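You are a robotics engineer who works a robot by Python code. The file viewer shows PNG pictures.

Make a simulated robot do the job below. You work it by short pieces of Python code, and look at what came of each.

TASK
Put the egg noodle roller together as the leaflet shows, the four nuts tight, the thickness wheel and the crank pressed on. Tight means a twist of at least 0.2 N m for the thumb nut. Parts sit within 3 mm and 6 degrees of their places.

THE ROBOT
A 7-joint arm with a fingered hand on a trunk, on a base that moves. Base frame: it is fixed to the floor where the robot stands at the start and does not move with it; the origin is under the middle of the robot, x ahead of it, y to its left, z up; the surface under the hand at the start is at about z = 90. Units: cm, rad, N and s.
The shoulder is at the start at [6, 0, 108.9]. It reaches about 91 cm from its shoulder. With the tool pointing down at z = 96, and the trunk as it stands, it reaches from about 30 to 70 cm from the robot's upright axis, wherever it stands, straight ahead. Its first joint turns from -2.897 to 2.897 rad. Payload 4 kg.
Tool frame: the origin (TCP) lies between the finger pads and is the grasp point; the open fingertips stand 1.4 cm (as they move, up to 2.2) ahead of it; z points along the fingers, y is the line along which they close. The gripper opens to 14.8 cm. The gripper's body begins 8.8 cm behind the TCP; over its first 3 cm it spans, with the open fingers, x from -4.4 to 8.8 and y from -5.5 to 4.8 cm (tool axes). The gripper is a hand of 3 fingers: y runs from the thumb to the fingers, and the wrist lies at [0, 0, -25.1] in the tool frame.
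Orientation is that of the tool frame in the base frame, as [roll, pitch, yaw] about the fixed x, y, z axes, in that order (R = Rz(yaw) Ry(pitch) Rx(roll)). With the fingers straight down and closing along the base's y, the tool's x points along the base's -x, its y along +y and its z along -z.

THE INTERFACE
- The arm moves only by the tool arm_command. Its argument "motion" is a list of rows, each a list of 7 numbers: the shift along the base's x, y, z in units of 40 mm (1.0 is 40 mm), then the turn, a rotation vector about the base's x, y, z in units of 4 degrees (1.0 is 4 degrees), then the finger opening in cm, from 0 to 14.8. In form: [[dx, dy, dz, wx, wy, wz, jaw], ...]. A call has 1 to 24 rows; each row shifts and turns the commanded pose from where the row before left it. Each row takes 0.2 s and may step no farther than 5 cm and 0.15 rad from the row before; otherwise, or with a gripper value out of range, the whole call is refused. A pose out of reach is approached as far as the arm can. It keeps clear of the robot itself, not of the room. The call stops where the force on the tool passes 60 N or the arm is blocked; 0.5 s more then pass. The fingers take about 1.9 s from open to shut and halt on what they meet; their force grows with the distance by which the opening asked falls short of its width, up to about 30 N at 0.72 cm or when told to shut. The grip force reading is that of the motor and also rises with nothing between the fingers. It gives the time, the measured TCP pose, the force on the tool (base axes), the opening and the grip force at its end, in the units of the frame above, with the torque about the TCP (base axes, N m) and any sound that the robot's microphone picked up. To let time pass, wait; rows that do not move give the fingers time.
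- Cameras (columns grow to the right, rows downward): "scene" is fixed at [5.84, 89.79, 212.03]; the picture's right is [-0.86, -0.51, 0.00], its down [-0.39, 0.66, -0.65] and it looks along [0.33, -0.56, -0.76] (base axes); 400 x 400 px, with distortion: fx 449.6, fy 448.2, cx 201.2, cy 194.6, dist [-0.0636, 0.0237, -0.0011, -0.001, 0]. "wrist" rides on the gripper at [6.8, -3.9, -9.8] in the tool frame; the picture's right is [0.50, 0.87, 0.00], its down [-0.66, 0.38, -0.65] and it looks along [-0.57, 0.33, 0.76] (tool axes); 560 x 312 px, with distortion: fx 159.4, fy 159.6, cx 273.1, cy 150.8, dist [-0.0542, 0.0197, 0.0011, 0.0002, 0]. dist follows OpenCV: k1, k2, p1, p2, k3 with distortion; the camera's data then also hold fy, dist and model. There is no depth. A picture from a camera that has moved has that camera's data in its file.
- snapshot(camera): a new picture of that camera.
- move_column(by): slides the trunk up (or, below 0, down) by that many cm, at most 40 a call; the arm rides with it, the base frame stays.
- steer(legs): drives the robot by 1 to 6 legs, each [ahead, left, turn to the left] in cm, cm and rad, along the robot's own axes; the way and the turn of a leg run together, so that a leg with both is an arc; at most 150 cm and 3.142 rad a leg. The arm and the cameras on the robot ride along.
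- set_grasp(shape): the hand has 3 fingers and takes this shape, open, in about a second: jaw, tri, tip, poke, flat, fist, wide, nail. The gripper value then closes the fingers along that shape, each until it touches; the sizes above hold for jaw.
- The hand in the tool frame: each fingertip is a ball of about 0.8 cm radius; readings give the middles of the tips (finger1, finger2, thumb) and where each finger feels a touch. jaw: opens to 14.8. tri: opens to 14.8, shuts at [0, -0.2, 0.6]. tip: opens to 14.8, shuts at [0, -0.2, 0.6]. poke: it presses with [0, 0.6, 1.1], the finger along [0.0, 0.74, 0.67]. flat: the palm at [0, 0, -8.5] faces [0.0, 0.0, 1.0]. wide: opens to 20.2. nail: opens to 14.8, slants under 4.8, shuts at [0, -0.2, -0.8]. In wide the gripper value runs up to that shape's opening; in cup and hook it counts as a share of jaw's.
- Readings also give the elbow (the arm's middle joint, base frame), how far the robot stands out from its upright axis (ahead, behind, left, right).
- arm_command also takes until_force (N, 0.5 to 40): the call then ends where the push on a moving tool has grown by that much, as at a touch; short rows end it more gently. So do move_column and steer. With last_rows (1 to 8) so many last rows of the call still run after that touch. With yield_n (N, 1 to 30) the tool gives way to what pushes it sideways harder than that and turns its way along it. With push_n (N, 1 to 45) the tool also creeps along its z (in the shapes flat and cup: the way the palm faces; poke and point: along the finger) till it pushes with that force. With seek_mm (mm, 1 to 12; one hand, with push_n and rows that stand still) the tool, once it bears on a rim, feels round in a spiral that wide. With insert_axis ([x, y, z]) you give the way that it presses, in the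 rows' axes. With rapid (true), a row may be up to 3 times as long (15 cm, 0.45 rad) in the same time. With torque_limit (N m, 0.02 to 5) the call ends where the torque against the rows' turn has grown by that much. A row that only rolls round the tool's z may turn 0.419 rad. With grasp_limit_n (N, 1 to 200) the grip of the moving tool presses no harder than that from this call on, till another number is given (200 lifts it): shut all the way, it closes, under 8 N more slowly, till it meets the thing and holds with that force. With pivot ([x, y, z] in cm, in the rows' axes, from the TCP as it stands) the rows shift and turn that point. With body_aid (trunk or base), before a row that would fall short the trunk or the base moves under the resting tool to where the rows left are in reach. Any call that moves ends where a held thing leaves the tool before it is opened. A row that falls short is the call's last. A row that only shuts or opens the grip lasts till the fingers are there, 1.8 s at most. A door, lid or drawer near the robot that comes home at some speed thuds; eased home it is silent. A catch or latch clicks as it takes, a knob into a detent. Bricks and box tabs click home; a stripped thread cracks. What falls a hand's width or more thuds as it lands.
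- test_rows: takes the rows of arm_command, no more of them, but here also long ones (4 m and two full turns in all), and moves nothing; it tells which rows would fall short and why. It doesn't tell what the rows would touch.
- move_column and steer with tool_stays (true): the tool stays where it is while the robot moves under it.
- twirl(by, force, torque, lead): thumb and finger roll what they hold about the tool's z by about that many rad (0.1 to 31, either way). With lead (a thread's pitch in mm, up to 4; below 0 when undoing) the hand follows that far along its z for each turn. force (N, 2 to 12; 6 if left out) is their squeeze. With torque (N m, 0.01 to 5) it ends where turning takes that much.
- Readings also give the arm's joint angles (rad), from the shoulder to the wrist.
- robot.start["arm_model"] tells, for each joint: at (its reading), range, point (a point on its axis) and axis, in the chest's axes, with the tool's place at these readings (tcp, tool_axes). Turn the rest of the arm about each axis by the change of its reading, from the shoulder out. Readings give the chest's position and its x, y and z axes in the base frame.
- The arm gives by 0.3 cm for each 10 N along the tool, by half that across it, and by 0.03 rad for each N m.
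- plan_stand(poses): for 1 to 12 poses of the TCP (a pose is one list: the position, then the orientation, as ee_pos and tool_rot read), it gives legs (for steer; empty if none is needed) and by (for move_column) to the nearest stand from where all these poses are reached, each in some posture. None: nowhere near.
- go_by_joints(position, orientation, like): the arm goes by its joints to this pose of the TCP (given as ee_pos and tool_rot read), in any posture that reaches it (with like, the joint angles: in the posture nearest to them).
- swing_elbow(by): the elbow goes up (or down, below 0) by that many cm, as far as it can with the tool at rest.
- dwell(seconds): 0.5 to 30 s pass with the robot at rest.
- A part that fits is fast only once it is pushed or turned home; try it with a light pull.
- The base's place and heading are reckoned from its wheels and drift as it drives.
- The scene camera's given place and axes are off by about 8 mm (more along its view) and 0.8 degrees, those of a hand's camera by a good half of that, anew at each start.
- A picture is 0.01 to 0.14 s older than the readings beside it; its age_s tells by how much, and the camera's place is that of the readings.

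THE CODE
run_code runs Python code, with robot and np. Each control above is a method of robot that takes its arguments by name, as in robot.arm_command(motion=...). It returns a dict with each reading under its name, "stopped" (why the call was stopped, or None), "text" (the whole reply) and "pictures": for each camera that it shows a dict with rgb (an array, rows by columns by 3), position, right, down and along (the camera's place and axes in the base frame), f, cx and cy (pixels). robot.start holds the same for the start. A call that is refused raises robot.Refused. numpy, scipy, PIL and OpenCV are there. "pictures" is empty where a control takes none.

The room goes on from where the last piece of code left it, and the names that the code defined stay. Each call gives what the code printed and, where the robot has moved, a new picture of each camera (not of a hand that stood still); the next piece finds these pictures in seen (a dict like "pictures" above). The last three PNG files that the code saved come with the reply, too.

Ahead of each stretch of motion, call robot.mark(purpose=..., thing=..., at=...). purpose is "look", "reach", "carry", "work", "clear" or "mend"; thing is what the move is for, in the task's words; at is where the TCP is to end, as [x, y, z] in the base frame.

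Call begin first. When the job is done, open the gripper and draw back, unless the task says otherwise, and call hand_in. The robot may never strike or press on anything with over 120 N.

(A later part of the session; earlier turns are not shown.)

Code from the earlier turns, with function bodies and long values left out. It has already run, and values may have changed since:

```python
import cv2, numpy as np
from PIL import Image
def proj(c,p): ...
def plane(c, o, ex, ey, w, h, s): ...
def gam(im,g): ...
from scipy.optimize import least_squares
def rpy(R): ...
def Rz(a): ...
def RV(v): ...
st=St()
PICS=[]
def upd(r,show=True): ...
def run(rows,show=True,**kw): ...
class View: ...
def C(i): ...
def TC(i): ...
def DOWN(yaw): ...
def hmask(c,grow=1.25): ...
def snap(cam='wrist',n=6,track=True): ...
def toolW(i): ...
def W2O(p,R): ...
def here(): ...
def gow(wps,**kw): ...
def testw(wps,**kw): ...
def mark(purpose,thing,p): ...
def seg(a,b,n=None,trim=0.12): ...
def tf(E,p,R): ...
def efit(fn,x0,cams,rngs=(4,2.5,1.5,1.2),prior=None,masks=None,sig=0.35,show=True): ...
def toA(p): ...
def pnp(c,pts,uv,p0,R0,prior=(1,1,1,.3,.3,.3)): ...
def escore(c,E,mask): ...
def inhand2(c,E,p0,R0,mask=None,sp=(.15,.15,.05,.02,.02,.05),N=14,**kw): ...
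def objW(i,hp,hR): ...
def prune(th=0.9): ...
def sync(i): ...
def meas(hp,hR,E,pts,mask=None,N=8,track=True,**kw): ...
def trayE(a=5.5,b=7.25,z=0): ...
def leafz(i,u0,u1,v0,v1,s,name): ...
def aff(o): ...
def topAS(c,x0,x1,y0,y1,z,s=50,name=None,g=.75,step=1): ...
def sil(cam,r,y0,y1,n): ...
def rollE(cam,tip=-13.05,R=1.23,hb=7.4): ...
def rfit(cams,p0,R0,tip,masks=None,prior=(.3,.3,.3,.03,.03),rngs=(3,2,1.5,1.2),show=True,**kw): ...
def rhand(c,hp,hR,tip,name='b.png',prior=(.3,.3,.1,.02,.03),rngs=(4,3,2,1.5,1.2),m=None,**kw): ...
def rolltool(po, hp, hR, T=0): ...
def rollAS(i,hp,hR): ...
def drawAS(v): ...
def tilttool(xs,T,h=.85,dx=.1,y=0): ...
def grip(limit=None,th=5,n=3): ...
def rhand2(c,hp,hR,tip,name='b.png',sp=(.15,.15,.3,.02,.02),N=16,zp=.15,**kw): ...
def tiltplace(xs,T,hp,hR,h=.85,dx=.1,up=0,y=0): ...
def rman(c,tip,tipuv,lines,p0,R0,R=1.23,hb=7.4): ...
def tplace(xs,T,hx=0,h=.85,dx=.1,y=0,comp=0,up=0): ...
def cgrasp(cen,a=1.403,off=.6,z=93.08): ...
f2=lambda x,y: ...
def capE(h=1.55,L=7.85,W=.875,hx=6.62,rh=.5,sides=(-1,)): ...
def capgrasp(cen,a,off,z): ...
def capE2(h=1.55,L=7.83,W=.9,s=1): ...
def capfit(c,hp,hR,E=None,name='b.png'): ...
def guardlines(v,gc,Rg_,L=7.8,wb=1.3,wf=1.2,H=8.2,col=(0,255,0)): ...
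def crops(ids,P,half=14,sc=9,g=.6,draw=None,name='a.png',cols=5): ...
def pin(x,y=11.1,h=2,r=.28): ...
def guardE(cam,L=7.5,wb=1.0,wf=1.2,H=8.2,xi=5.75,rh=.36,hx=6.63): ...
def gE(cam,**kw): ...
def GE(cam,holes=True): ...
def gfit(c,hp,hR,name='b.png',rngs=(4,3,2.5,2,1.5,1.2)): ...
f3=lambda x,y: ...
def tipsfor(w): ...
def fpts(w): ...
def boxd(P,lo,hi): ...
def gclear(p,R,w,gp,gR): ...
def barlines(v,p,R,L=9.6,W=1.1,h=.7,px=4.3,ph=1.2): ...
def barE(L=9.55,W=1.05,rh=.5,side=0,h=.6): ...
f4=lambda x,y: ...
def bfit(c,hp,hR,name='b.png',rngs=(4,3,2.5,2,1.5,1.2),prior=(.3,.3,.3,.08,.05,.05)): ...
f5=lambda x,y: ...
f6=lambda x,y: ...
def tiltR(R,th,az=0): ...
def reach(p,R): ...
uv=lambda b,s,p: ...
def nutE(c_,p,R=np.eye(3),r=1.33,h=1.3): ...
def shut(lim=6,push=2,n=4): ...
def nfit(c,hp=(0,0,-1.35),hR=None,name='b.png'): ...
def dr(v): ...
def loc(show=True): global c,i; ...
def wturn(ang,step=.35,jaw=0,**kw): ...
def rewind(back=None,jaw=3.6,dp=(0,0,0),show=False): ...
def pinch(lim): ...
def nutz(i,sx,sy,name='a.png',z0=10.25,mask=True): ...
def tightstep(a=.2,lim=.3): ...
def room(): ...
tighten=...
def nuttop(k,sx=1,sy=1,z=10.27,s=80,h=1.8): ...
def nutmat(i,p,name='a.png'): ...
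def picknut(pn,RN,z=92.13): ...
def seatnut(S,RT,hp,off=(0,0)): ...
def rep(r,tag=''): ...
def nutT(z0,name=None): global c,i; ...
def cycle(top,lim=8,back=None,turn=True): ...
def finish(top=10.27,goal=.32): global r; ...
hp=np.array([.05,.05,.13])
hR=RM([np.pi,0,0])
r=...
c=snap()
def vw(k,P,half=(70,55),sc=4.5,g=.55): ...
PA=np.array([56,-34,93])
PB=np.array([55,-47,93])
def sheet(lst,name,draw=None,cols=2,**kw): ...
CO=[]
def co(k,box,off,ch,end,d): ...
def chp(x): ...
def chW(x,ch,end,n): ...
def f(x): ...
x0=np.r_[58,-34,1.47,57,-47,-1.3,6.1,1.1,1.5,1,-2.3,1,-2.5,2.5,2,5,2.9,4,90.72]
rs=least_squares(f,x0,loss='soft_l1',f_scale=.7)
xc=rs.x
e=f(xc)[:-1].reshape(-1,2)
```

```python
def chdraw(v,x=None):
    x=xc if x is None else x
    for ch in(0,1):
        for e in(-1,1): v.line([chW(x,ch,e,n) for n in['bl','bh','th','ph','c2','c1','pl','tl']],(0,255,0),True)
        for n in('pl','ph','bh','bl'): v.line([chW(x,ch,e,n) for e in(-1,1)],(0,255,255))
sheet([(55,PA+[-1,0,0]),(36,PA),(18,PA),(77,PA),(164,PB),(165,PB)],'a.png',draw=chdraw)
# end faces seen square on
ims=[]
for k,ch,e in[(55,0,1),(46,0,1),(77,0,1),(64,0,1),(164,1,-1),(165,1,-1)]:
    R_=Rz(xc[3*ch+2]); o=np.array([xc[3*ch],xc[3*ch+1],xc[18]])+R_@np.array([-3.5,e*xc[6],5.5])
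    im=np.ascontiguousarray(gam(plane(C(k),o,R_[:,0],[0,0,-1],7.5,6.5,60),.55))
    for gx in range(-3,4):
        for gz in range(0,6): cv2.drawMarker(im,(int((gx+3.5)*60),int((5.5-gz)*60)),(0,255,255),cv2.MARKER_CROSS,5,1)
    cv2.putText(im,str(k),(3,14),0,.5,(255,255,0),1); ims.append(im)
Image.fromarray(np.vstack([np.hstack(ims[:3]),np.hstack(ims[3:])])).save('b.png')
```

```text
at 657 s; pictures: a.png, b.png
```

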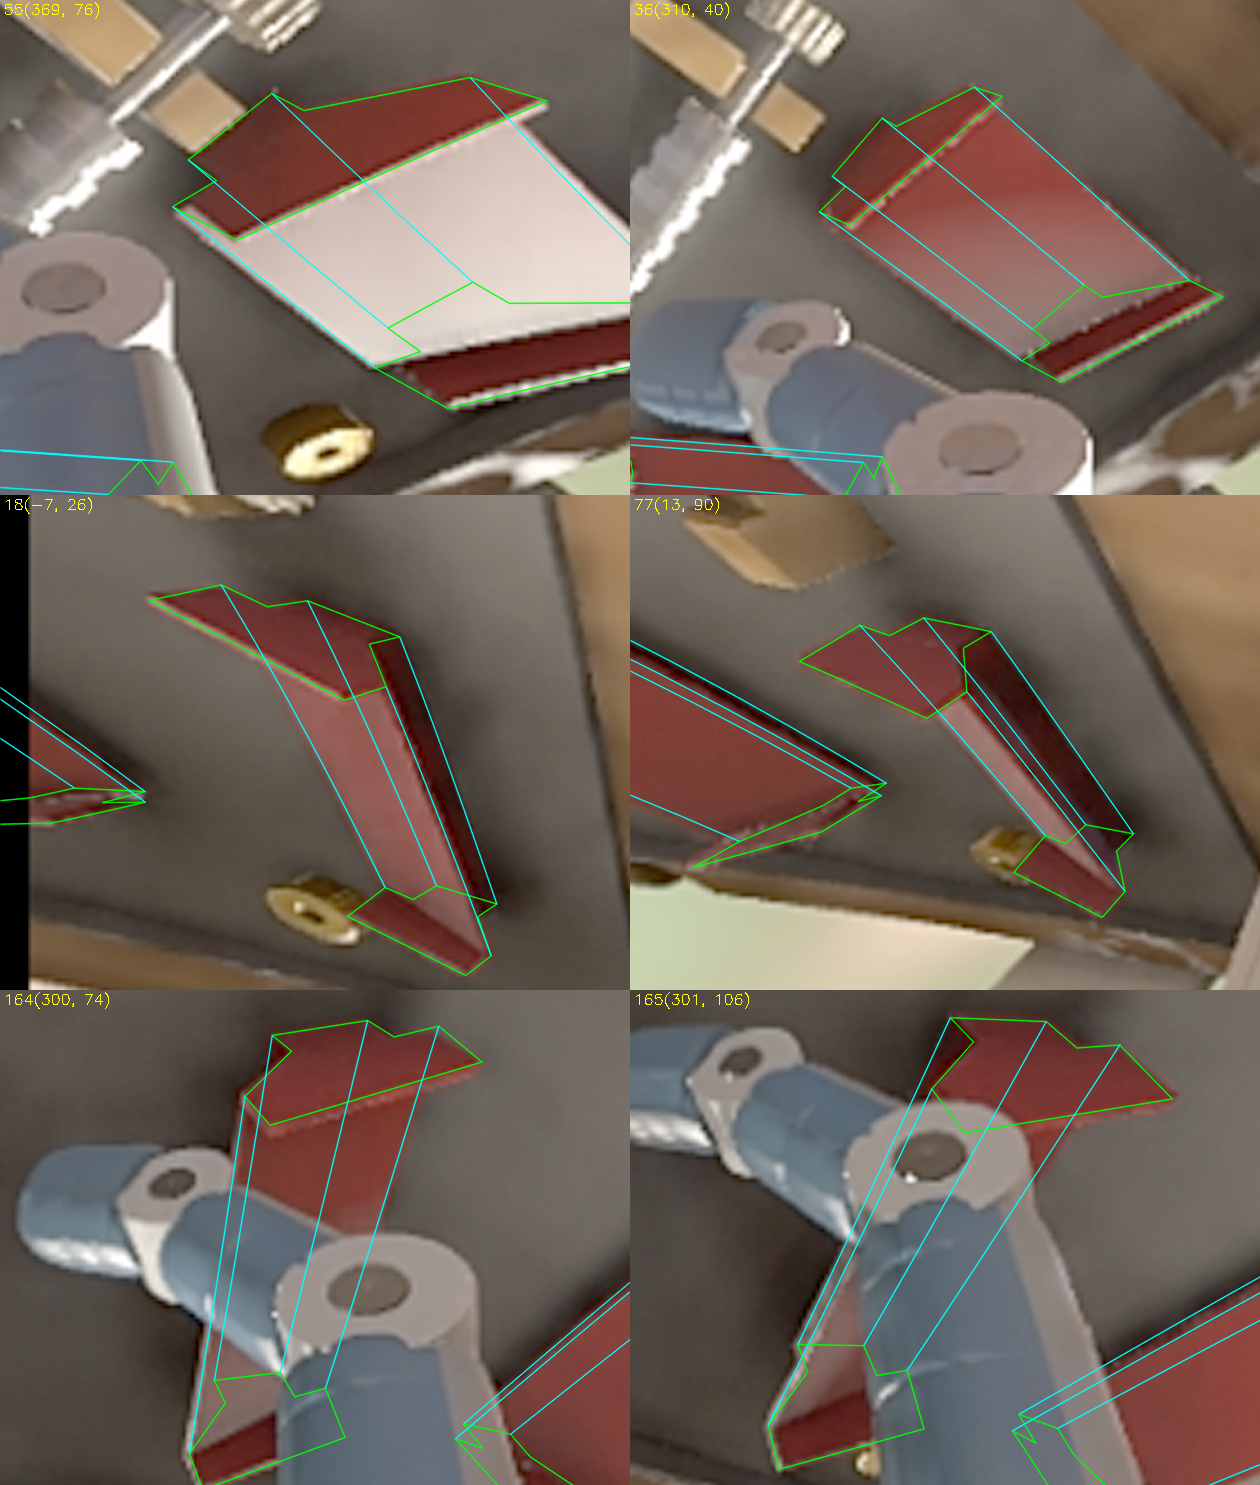

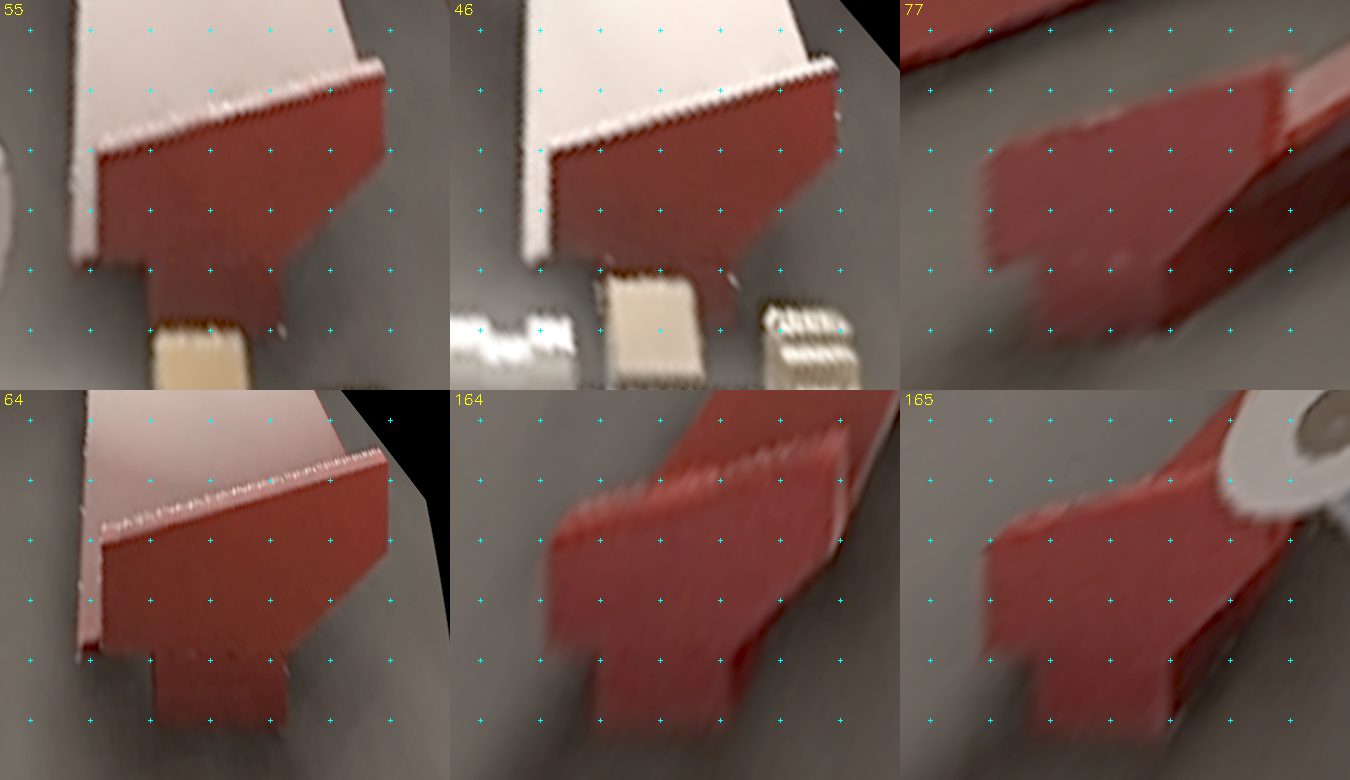

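```python
CS0=np.array([5.95,5.62,-2.22,1.2,2.9,3.08,-1.83,2.95,2.9,4.38,1.1])
def chE(cam,p,R,s=None,full=True):
    s=CS if s is None else s; L,Li,lx,lz,hx,hz,ax,az,bx,bz,bw=s
    cp=R.T@(cam['position']-p); E=[]
    E.append(seg((lx,-L+.3,lz),(lx,L-.3,lz))); E.append(seg((hx,-Li+.2,hz),(hx,Li-.2,hz)))
    for e in(-1,1):
        E.append(seg((ax,e*L,az),(bx,e*L,bz))); E.append(seg((ax,e*Li,az),(bx,e*Li,bz)))
        zl=lz+(hz-lz)*(ax-lx)/(hx-lx)
        if e*cp[1]>L+.5:   # outer face seen
            E+= [seg((bx,e*L,bz),(hx,e*L,hz-.2)),seg((hx,e*L,hz-.22),(bw+.05,e*L,1.1)),seg((ax,e*L,az),(ax,e*L,zl))]
        elif e*cp[1]<Li-.5:  # inner face seen
            E+= [seg((ax,e*Li,zl),(hx,e*Li,hz))]
            E+= [seg((ax,e*(L if cp[0]<ax else Li),az),(ax,e*(L if cp[0]<ax else Li),zl)),seg((bx,e*(L if cp[0]>bx else Li),bz),(hx,e*(L if cp[0]>bx else Li),hz))]
    E=np.concatenate(E); return tf(E,p,R)
CS=CS0.copy()
lst=[(125,1),(174,0),(175,0),(176,0),(174,1),(176,1),(164,0),(164,1),(165,1),(36,0),(55,0),(65,0),(62,0),(18,0),(36,1)]
cams=[C(k) for k,_ in lst]
def fn(x,k):
    ch=lst[k][1]; q=x[3*ch:3*ch+3]
    E=chE(cams[k],np.array([xc[3*ch],xc[3*ch+1],90.73]),Rz(xc[3*ch+2]),CS0+x[6:17])
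    p=np.array([xc[3*ch],xc[3*ch+1],90.73]); Q=Rz(q[2]); E=tf(np.c_[E[:,:3]-p,E[:,3:]],p+[q[0],q[1],0]+x[17+3*k:20+3*k],Q); return E
# keep the number of samples fixed while the shape changes
_seg=seg
def seg(a,b,n=None,trim=.12): return _seg(a,b,n or max(3,int(round(np.linalg.norm(np.subtract(b,a))/2+.2)*7)),trim)
try:
    x=efit(fn,np.zeros(17+3*len(lst)),cams,masks=[hmask(PICS[k],1.3) for k,_ in lst],rngs=(2,1.5,1.2),prior=[.3,.3,.03]*2+[.1]*11+[.06]*(3*len(lst)),show=False)
finally: seg=_seg
CS=CS0+x[6:17]; print(CS.round(2),x[:6].round(3))
CH=[(np.array([xc[3*j]+x[3*j],xc[3*j+1]+x[3*j+1],90.73]),Rz(xc[3*j+2]+x[3*j+2])) for j in(0,1)]
def d2(v):
    for p,R_ in CH: v.dots(chE(v.c,p,R_))
try: sheet([(125,PB+[1,0,0]),(176,PA+[3,-1,0]),(174,PB),(36,PA+[1,0,0])],'a.png',draw=d2)
except Exception as e: print(e,vars(View(C(125),(0,0,5,5),1)).keys())
```

```text
[ 5.97  5.69 -2.26  0.98  2.94  3.22 -1.82  3.07  2.9   4.45  1.09] [-0.038 -0.05   0.009 -0.001 -0.042 -0.009]
at 657 s; pictures: a.png
```

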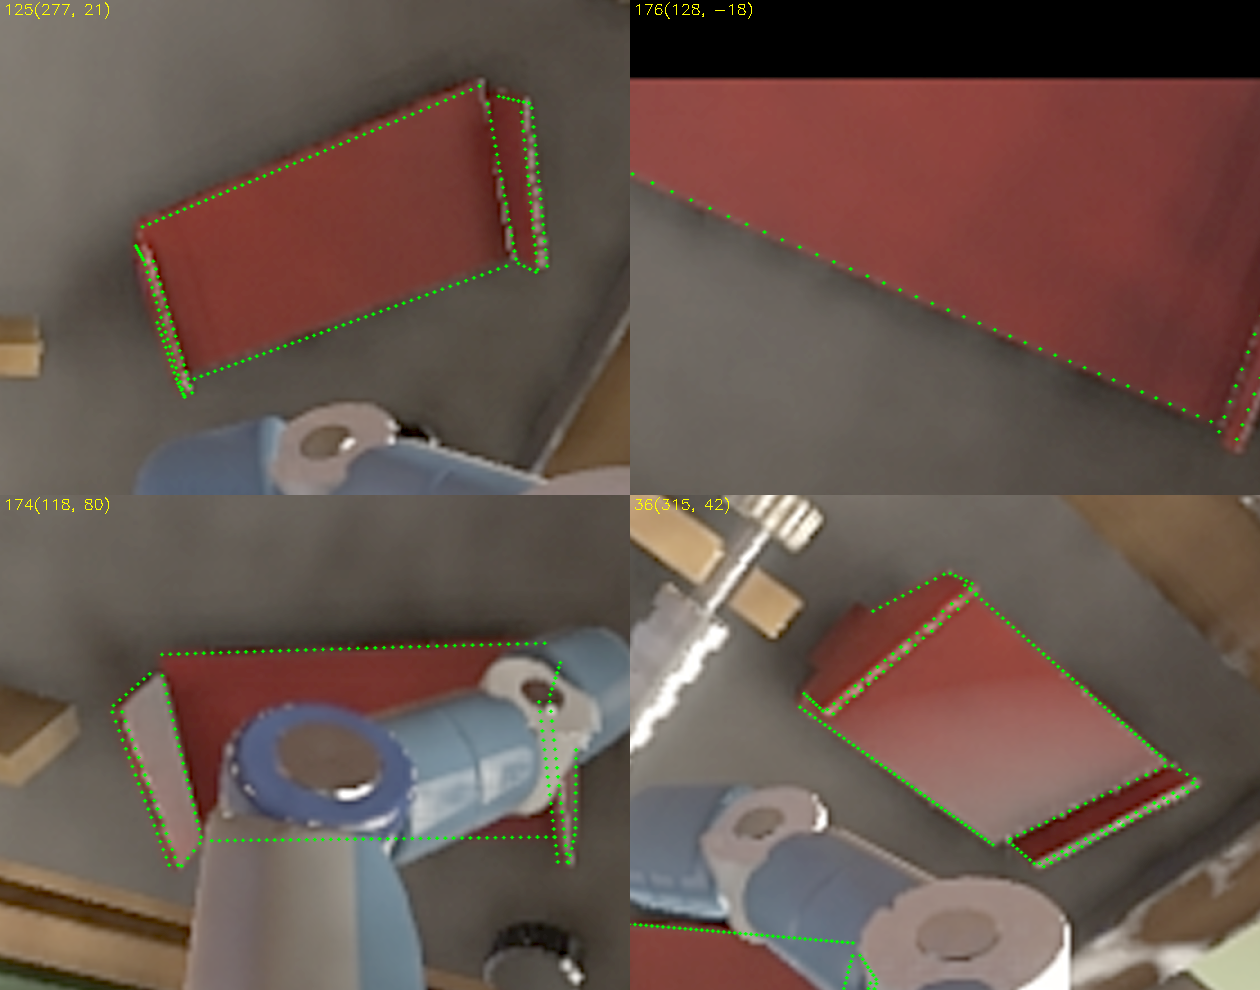

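```python
def chtool(p,R,th=np.radians(11),tcp=(1.46,0,2.56)):
    yt=R@np.array([np.cos(th),0,np.sin(th)]); zt=R@np.array([np.sin(th),0,-np.cos(th)])
    return p+R@np.array(tcp),np.c_[np.cross(yt,zt),yt,zt]
pG,RG=chtool(*CH[1]); print(pG,rpy(RG))
p0,R0=here()
mark('clear','thumb nut',p0+[0,-2,6])
r=run([[0,0,0,0,0,0,4.2]],grasp_limit_n=6,show=False)
r=gow([(p0+[0,0,3],R0),(p0+[0,-3,6.5],DOWN(1.25))],v=2.5,rnd=1.5,show=False)
loc(); 
mark('reach','chute',pG)
r=robot.set_grasp(shape='jaw'); upd(r); st.jaw=14.8
wps=[(np.array([52,-36,107]),DOWN(.5),11.),(pG+[0,0,6],RG,9.8)]
testw(wps)
r=gow(wps,v=4,rnd=3)
c=snap(); i=c['id']
def chfitW(i,p,R,name='a.png'):
    ci=C(i); E0=chE(ci,p,R); E0=np.c_[E0[:,:3]-p,E0[:,3:]]
    fn=lambda x,k:tf(E0,p+[x[0],x[1],0],Rz(x[2]))
    x=efit(fn,np.zeros(3),[ci],masks=[hmask(PICS[i],1.25)],rngs=(4,3,2,1.5,1.2),prior=(.4,.4,.03))
    View(ci,(150,0,450,220),4.2,g=.55).dots(fn(x,0)).save(name); return p+[x[0],x[1],0],Rz(x[2])@R
pc,Rc_=chfitW(i,*CH[1])
```

```text
[ 56.541567   -47.95312906  93.29      ] [2.94960644 0.         0.25641823]
pic 186 wrist
leaf 186 16 [0.12 0.01]
dp [ 0.008 -0.028 -0.02   0.     0.001 -0.001] stand [-0.469 -0.31   0.005] tool [ -5.01 -11.29  17.06]
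t 660.2 pos [41.29, -1.55, 108.75] rot [-3.141, 0.004, 1.243] F [0.1, -0.3, -0.1] T [-0.01, 0.02, 0.02] w 14.13 g 0.0 stop None
every row is in reach
fingertips at the last pose, as now bent (base frame): [[64.6, -49.8, 99.5], [50.9, -53.3, 99.5], [54.7, -39.8, 97.1]]
t 663.8 pos [56.58, -47.54, 99.26] rot [2.951, -0.002, 0.25] F [-0.6, 0.3, -0.1] T [0.01, -0.02, 0.01] w 9.58 g 0.1 stop None
   | joints allow a turn about the tool's z of: [2.618, -4.363]
pic 187 wrist
fit [ 0.0148  0.0527 -0.0013] sd [0.005 0.005 0.001] n 177 med px 0.32
at 664 s; pictures: scene, wrist, a.png
```

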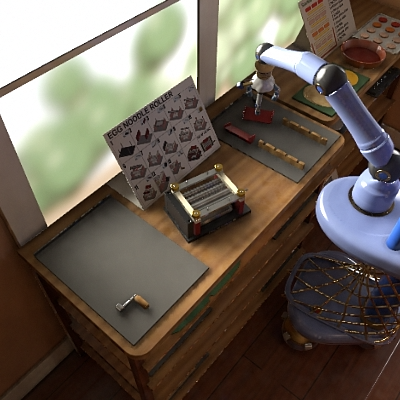

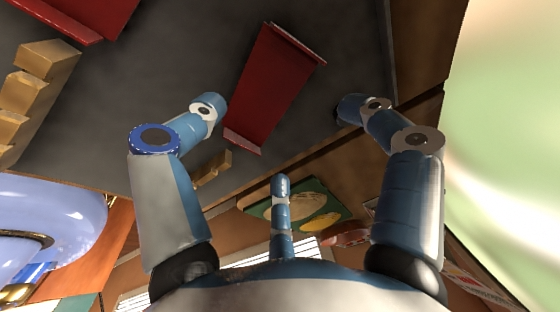

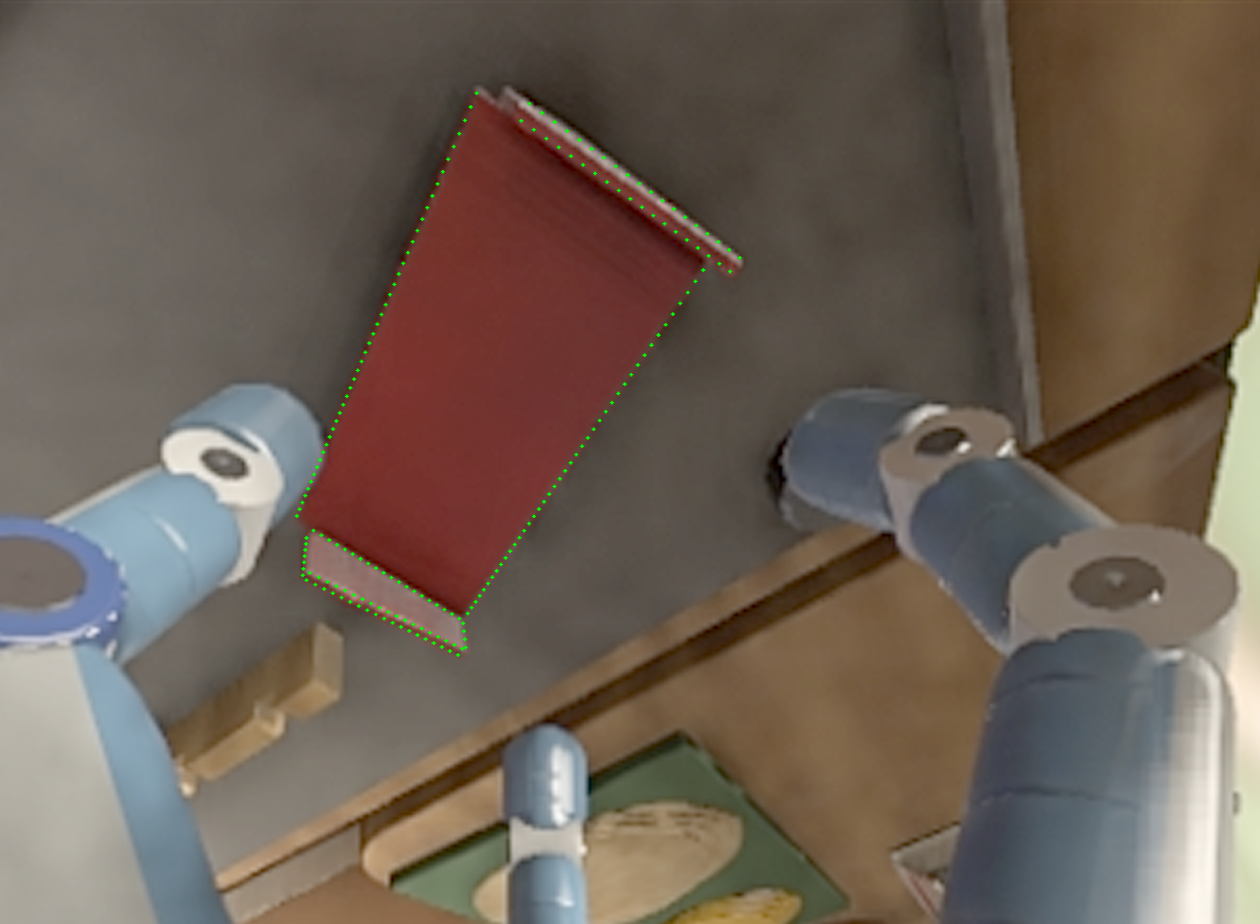

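```python
def pickchute(pc,Rc_):
    global c,i,hp,hR
    pG,RG=chtool(pc,Rc_); mark('reach','chute',pG)
    gow([(pG+[0,0,.7],RG,9.6)],v=1.6,show=False)
    r=gow([(pG,RG,9.6)],v=.25,ease=False,until_force=3.5); print(r['fingertips'])
    c=snap(); i=c['id']; pt,Rt=toolW(i); print('tool in chute',(Rc_.T@(pt-pc)).round(2))
    pc,Rc_=chfitW(i,pc,Rc_,'b.png'); print('tool in chute',(Rc_.T@(pt-pc)).round(2)); return pc,Rc_
sync(i); pc,Rc_=pickchute(pc,Rc_)
```

```text
t 666.3 pos [56.88, -47.48, 93.28] rot [2.948, 0.005, 0.25] F [-0.2, 0.7, 2.4] T [0.13, 0.05, -0.01] w 9.74 g 0.1 stop None
   | touch: [-, -, [0.2, -6.08, 1.38]]
   | joints allow a turn about the tool's z of: [2.618, -4.538]
[[4.91, 2.81, 0.57], [-4.96, 2.74, 0.58], [0.03, -5.59, 0.58]]
pic 188 wrist
tool in chute [1.23 0.04 2.51]
fit [-0.0086  0.0814  0.0091] sd [0.003 0.004 0.001] n 173 med px 0.26
tool in chute [1.31 0.01 2.51]
at 666 s; pictures: scene, wrist, b.png
```

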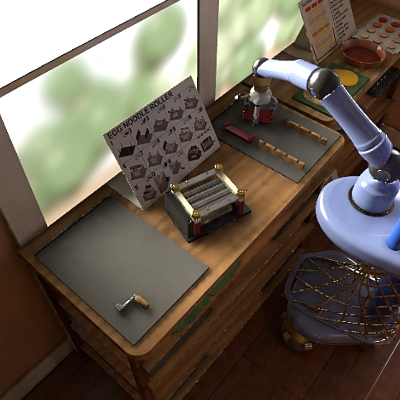

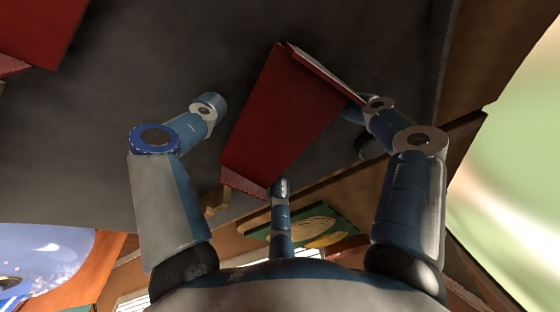

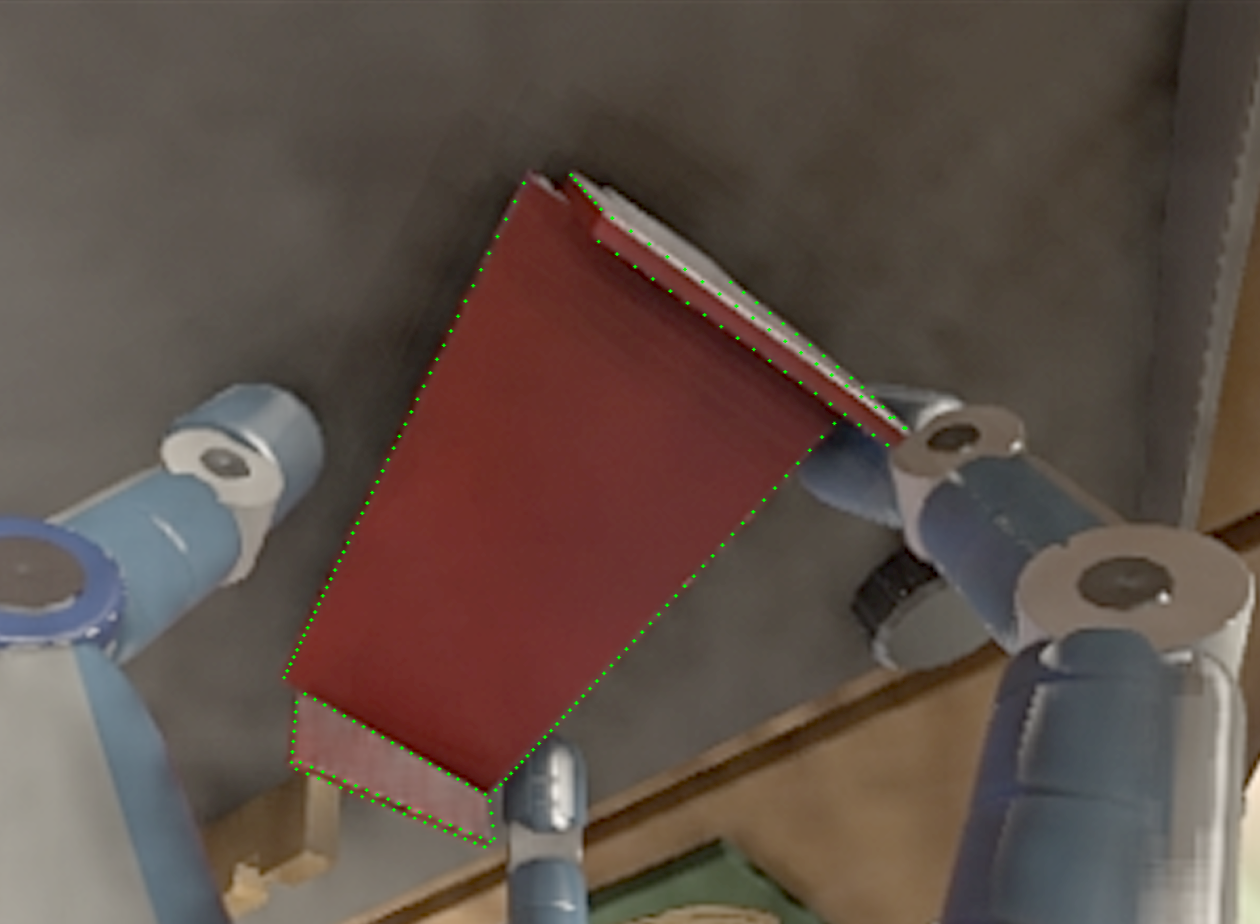

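```python
def chfit(c,hp,hR,name='b.png',rngs=(4,3,2,1.5,1.2),prior=(.3,.3,.3,.06,.1,.06)):
    tc=TC(c); E0=chE(tc,hp,hR); E0=np.c_[E0[:,:3]-hp,E0[:,3:]]
    fn=lambda x,k:tf(E0,hp+x[:3],RV(x[3:6]))
    x=efit(fn,np.zeros(6),[tc],masks=[hmask(c,1.15)],prior=prior,rngs=rngs)
    hp2,hR2=hp+x[:3],RV(x[3:6])@hR; print('inhand',hp2.round(3),rpy(hR2).round(3))
    if name: View(tc,(190,10,420,220),5.2,g=.55).dots(fn(x,0)).save(name)
    return hp2,hR2
def closechute(dx=.1):
    global c,i,hp,hR,r
    d=W2O(Rc_@np.array([dx,0,0]),None)[0]-W2O(np.zeros(3),None)[0]
    run([[d[0]/4,d[1]/4,-.015,0,0,0,8.7]],show=False,grasp_limit_n=6)
    r=run([[0,0,-.02,0,0,0,0]],grasp_limit_n=6)
    if r['gripper_force']<4: r=pinch(6); upd(r)
    print(r['fingertips'])
    c=snap(); i=c['id']; pt,Rt=toolW(i); hp,hR=chfit(c,Rt.T@(pc-pt),Rt.T@Rc_,name='a.png')
    po,Ro=objW(i,hp,hR); print('on mat',(Rc_.T@(po-pc)).round(2),rpy(Rc_.T@Ro).round(3))
closechute()
if 6.5<r['gripper_width']<8.6:
    mark('carry','chute',here()[0]+[0,0,1.5]); r=run([[0,0,.08,0,0,0,0],[0,0,.15,0,0,0,0],[0,0,.15,0,0,0,0]]); print(r['fingertips'])
    c=snap(); i=c['id']; hp,hR=chfit(c,hp,hR)
```

```text
t 668.1 pos [56.83, -47.55, 93.21] rot [2.949, 0.007, 0.249] F [-0.2, -0.5, 0.8] T [0.02, 0.01, 0.0] w 6.23 g 0.1 stop None
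   | touch: [[3.68, 1.53, -0.7], -, [0.21, -4.59, 1.22]]
   | joints allow a turn about the tool's z of: [2.618, -4.538]
t 670.2 pos [56.84, -47.52, 93.21] rot [2.949, 0.007, 0.249] F [-0.7, 0.6, 0.8] T [0.04, 0.03, 0.03] w 3.16 g 4.7 stop None
   | mean force: [-0.33, -0.25, 0.4]
   | touch: [-, -, [0.01, -3.67, 1.1]]
   | joints allow a turn about the tool's z of: [2.618, -4.538]
[[0.53, 0.12, 0.64], [-0.64, 0.06, 0.58], [0.01, -4.08, 0.52]]
pic 189 wrist
fit [-0.2     0.1137  0.2299 -0.0957 -0.0347  0.0154] sd [0.01  0.02  0.016 0.013 0.003 0.002] n 88 med px 0.46
inhand [ 0.01  -1.882  2.323] [ 3.115 -0.097  1.582]
on mat [ 0.15 -0.2  -0.2 ] [-0.031 -0.096 -0.02 ]
at 670 s; pictures: scene, wrist, a.png
```

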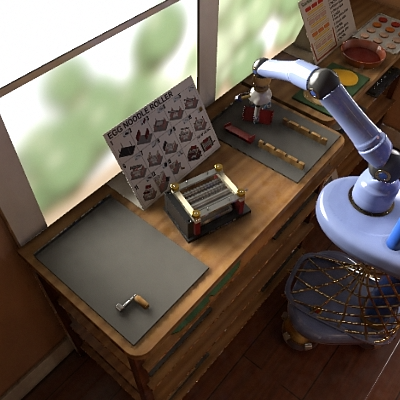

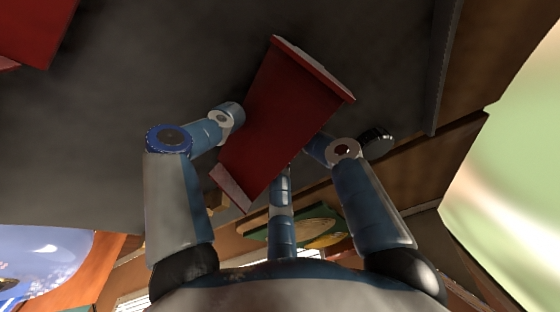

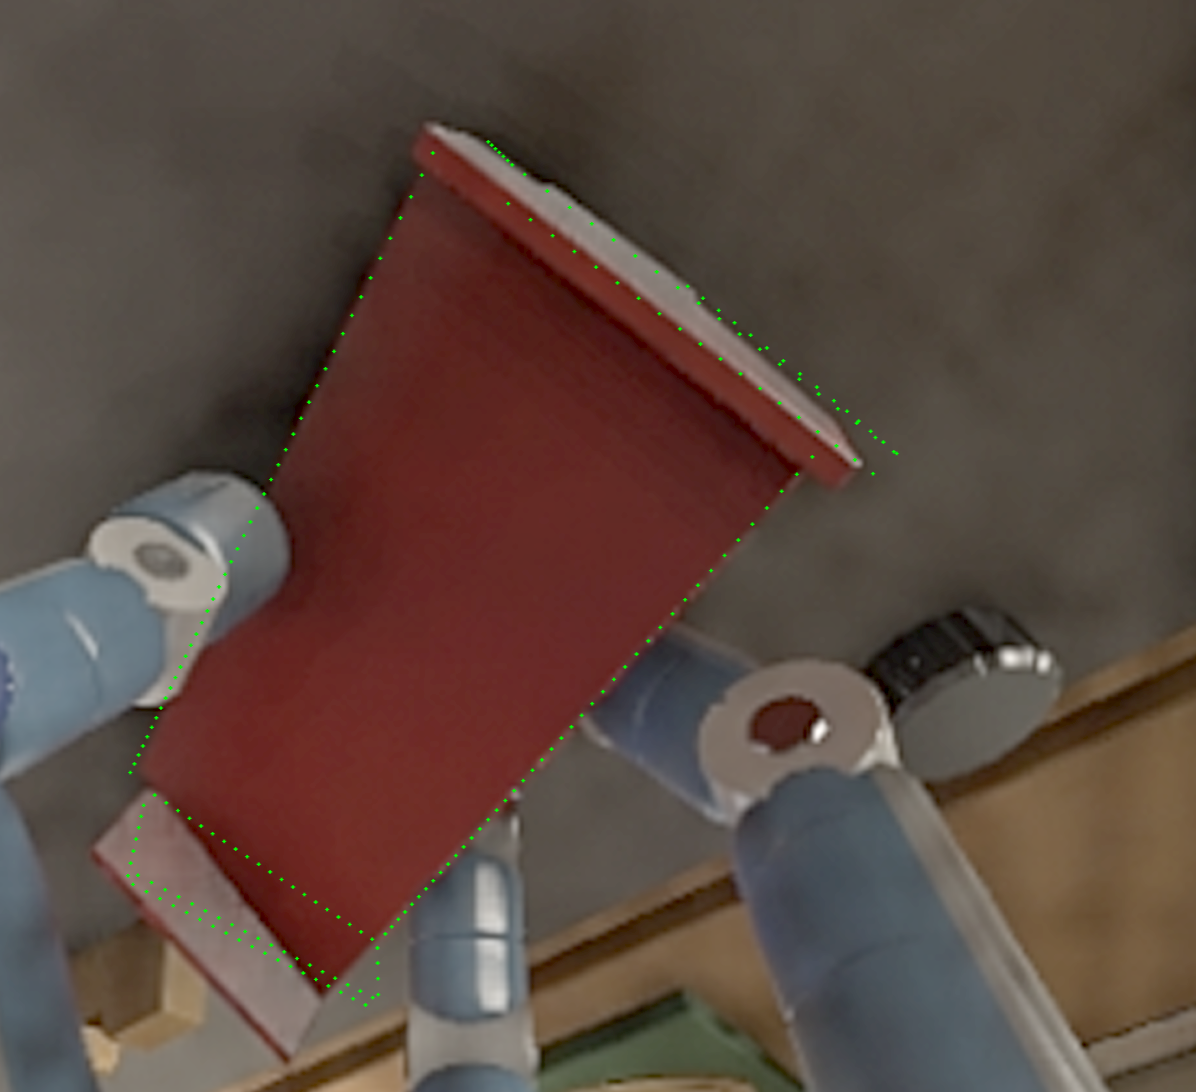

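```python
uv=lambda p:np.array([190,10])+np.array(p)/5.2
L,Li,lx,lz,hx,hz,ax,az,bx,bz,bw=CS
P=[(ax,L,az),(bx,L,bz),(bx,Li,bz),(ax,Li,az),(ax,-Li,az),(bx,-Li,bz),(ax,-Li,1.3),(hx,-Li,hz)]
U=[uv(p) for p in[(430,125),(862,463),(838,488),(414,150),(97,853),(288,1052),(153,792),(323,993)]]
p_,R_=pnp(TC(c),P,U,hp,hR,prior=(2,2,2,1,1,1))
hp,hR=chfit(c,p_,R_,rngs=(2,1.5,1.2))
po,Ro=objW(i,hp,hR); print('on mat',(Rc_.T@(po-pc)).round(2),rpy(Rc_.T@Ro).round(3))
for q in[(-1.1,0,0),(lx,0,lz),(hx,0,hz),(.3,0,1.7)]: print(q,(Rc_.T@(po+Ro@np.array(q)-pc)).round(2))
pt,Rt=toolW(i); print([(Rc_.T@(pt+Rt@np.array(t)-pc)).round(2) for t in c['tips']])
```

```text
pnp res [-0.1 -0.5 -0.  -0.2 -0.4  0.2  0.1  0.7 -0.4 -1.2  1.4  0.8 -0.8 -1.   0.2  1. ]
fit [-0.0306  0.0305 -0.0155 -0.0179 -0.0013 -0.0011] sd [0.007 0.007 0.012 0.004 0.002 0.001] n 137 med px 0.2
inhand [ 0.02  -1.538  1.62 ] [-3.133  0.303  1.567]
on mat [ 0.36 -0.19  0.55] [-0.    -0.496 -0.001]
(-1.1, 0, 0) [-0.61 -0.19  0.03]
(np.float64(-2.2613439137570666), 0, np.float64(0.9841961627686145)) [-2.1  -0.19  0.34]
(np.float64(2.9381580791088213), 0, np.float64(3.2192994501627443)) [ 1.41 -0.19  4.78]
(0.3, 0, 1.7) [-0.19 -0.19  2.19]
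[array([1.8 , 0.32, 1.83]), array([ 1.72, -0.85,  1.88]), array([-2.35, -0.17,  1.15])]
at 670 s; pictures: b.png
```

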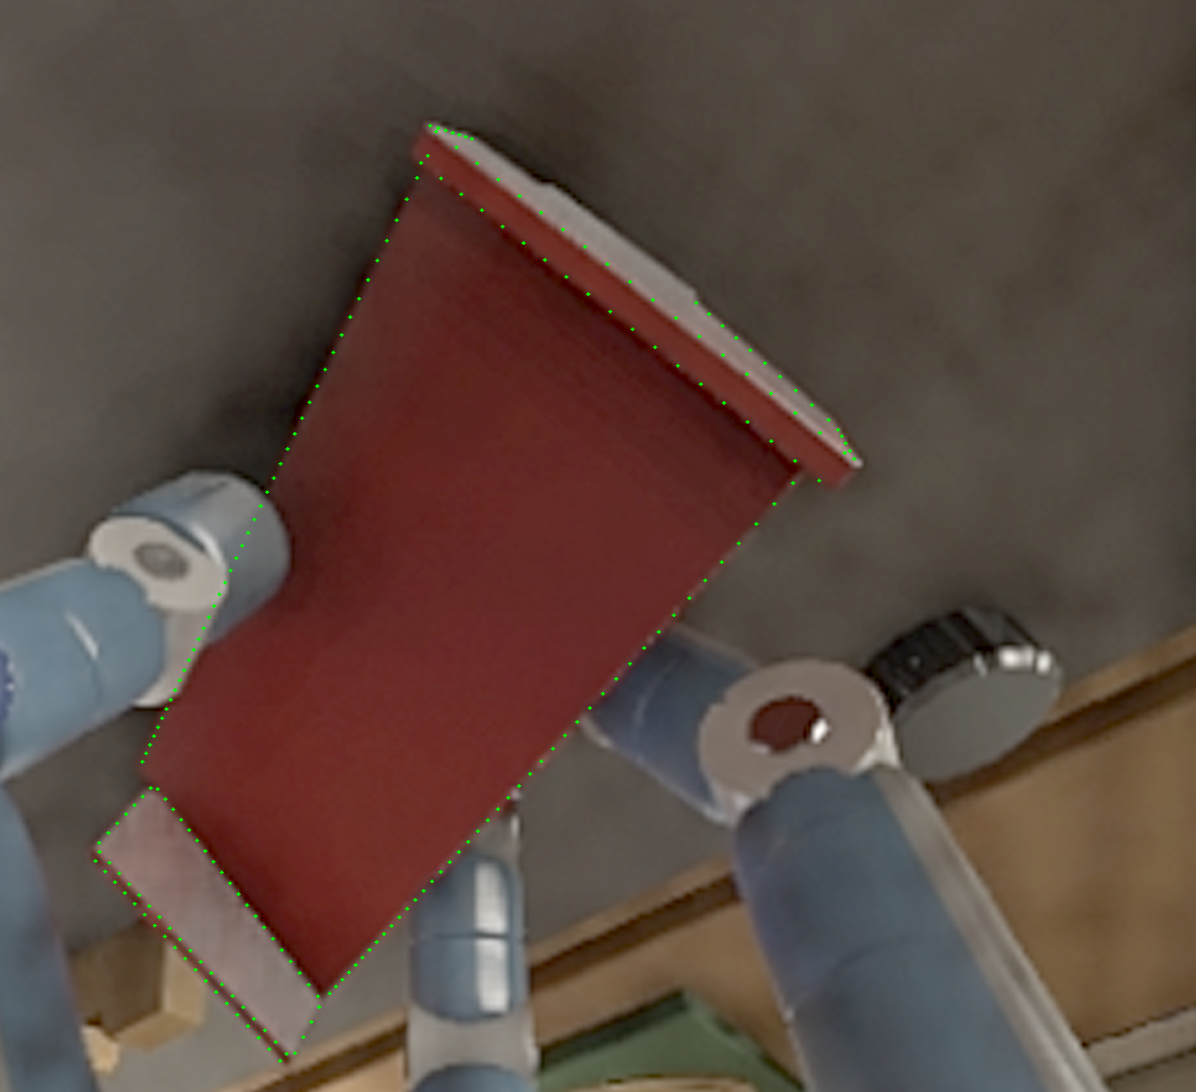

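```python
ex=W2O(Rc_[:,0],None)[0]-W2O(np.zeros(3),None)[0]
mark('mend','chute',here()[0]+Rc_[:,0]*.9)
rows=[[0,0,.02,0,0,0,4.2],[0,0,.01,0,0,0,5.2],[0,0,0,0,0,0,6.2],[0,0,0,0,0,0,7.2]]+[[*map(float,ex*.075),0,0,0,j] for j in(8.2,9.0,9.6)]+[[0]*6+[9.6]]
r=run(rows); print(r['fingertips'])
c=snap(); i=c['id']; pc,Rc_=chfitW(i,pc+Rc_@np.array([.45,-.19,0]),Rc_); pt,Rt=toolW(i); print('tool in chute',(Rc_.T@(pt-pc)).round(2))
print([(Rc_.T@(pt+Rt@np.array(t)-pc)).round(2) for t in c['tips']])
```

```text
t 673.4 pos [57.08, -48.49, 93.39] rot [2.949, 0.007, 0.25] F [0.0, -0.4, 0.7] T [0.02, -0.03, -0.01] w 9.43 g 0.1 stop None
   | touch: [-, -, [0.27, -6.14, 1.39]]
   | joints allow a turn about the tool's z of: [2.618, -4.363]
[[4.84, 2.76, 0.59], [-4.78, 2.86, 0.61], [0.03, -5.61, 0.54]]
pic 190 wrist
fit [ 0.2749 -0.5094 -0.0214] sd [0.004 0.009 0.002] n 77 med px 0.54
tool in chute [ 1.54 -0.01  2.46]
[array([4.3 , 4.87, 2.38]), array([ 4.53, -4.75,  2.43]), array([-3.86, -0.06,  0.87])]
at 673 s; pictures: scene, wrist, a.png
```

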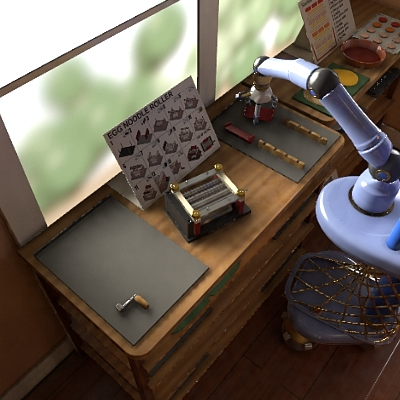

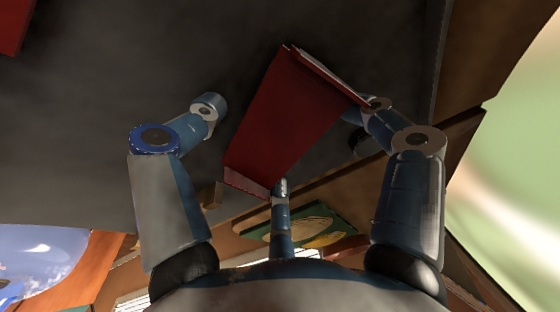

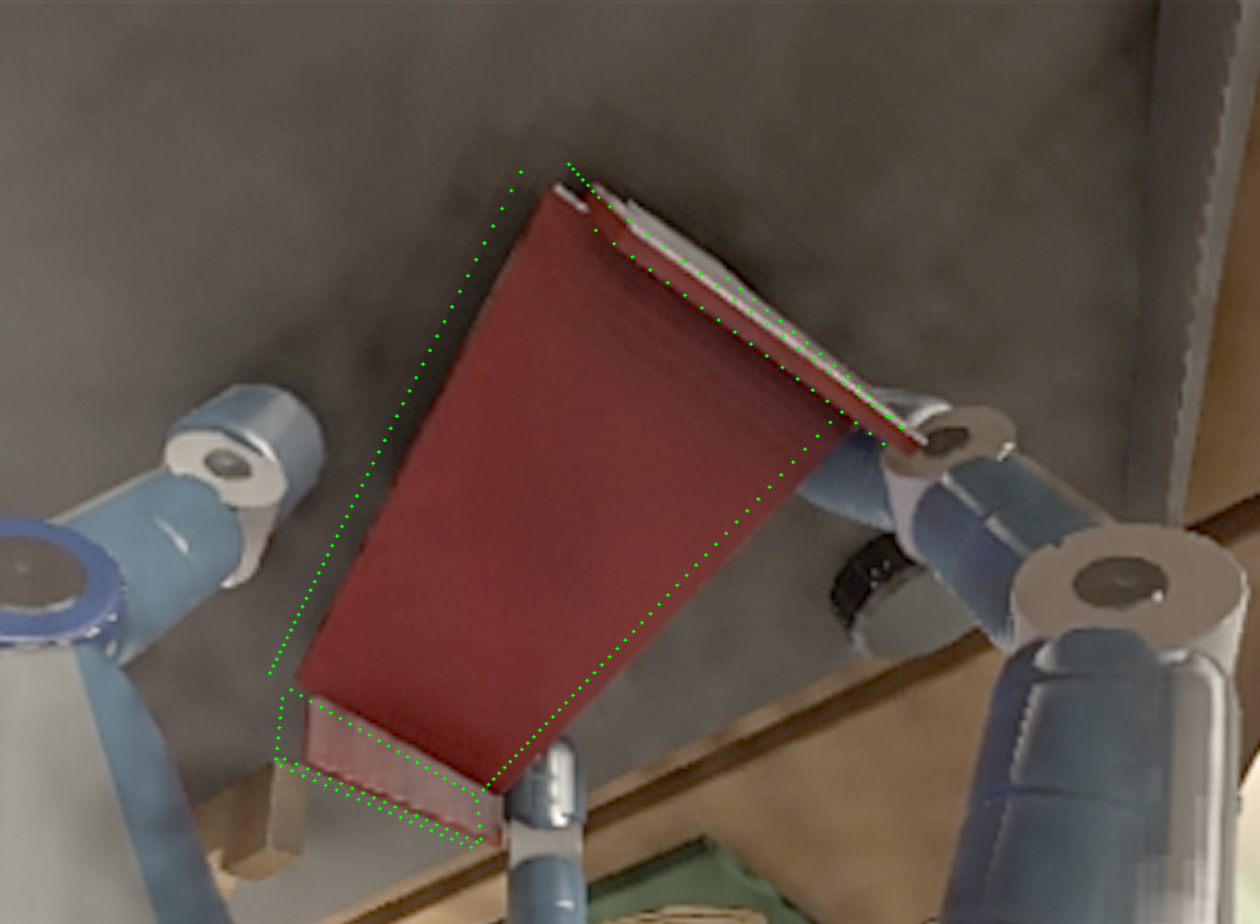

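```python
pc,Rc_=chfitW(i,pc+Rc_@np.array([.5,0,0]),Rc_); pt,Rt=toolW(i); print('tool in chute',(Rc_.T@(pt-pc)).round(2),rpy(Rc_.T@Rt))
print([(Rc_.T@(pt+Rt@np.array(t)-pc)).round(2) for t in c['tips']])
hp,hR=chfit(c,Rt.T@(pc-pt),Rt.T@Rc_,rngs=(2,1.5,1.2)); po,Ro=objW(i,hp,hR); print('on mat',(Rc_.T@(po-pc)).round(2),rpy(Rc_.T@Ro).round(3))
```

```text
fit [ 0.0058 -0.0316  0.0224] sd [0.003 0.004 0.001] n 170 med px 0.22
tool in chute [ 1.01 -0.03  2.46] [2.95047886 0.00555414 1.56132844]
[array([3.88, 4.78, 2.38]), array([ 3.89, -4.84,  2.43]), array([-4.39,  0.04,  0.87])]
fit [-0.     -0.004   0.0161  0.0019  0.0036  0.0033] sd [0.007 0.009 0.014 0.005 0.002 0.001] n 165 med px 0.19
inhand [ 0.032 -1.465  2.24 ] [-3.131 -0.193  1.564]
on mat [-0.   -0.   -0.02] [ 0.004  0.002 -0.003]
at 673 s; pictures: a.png, b.png
```

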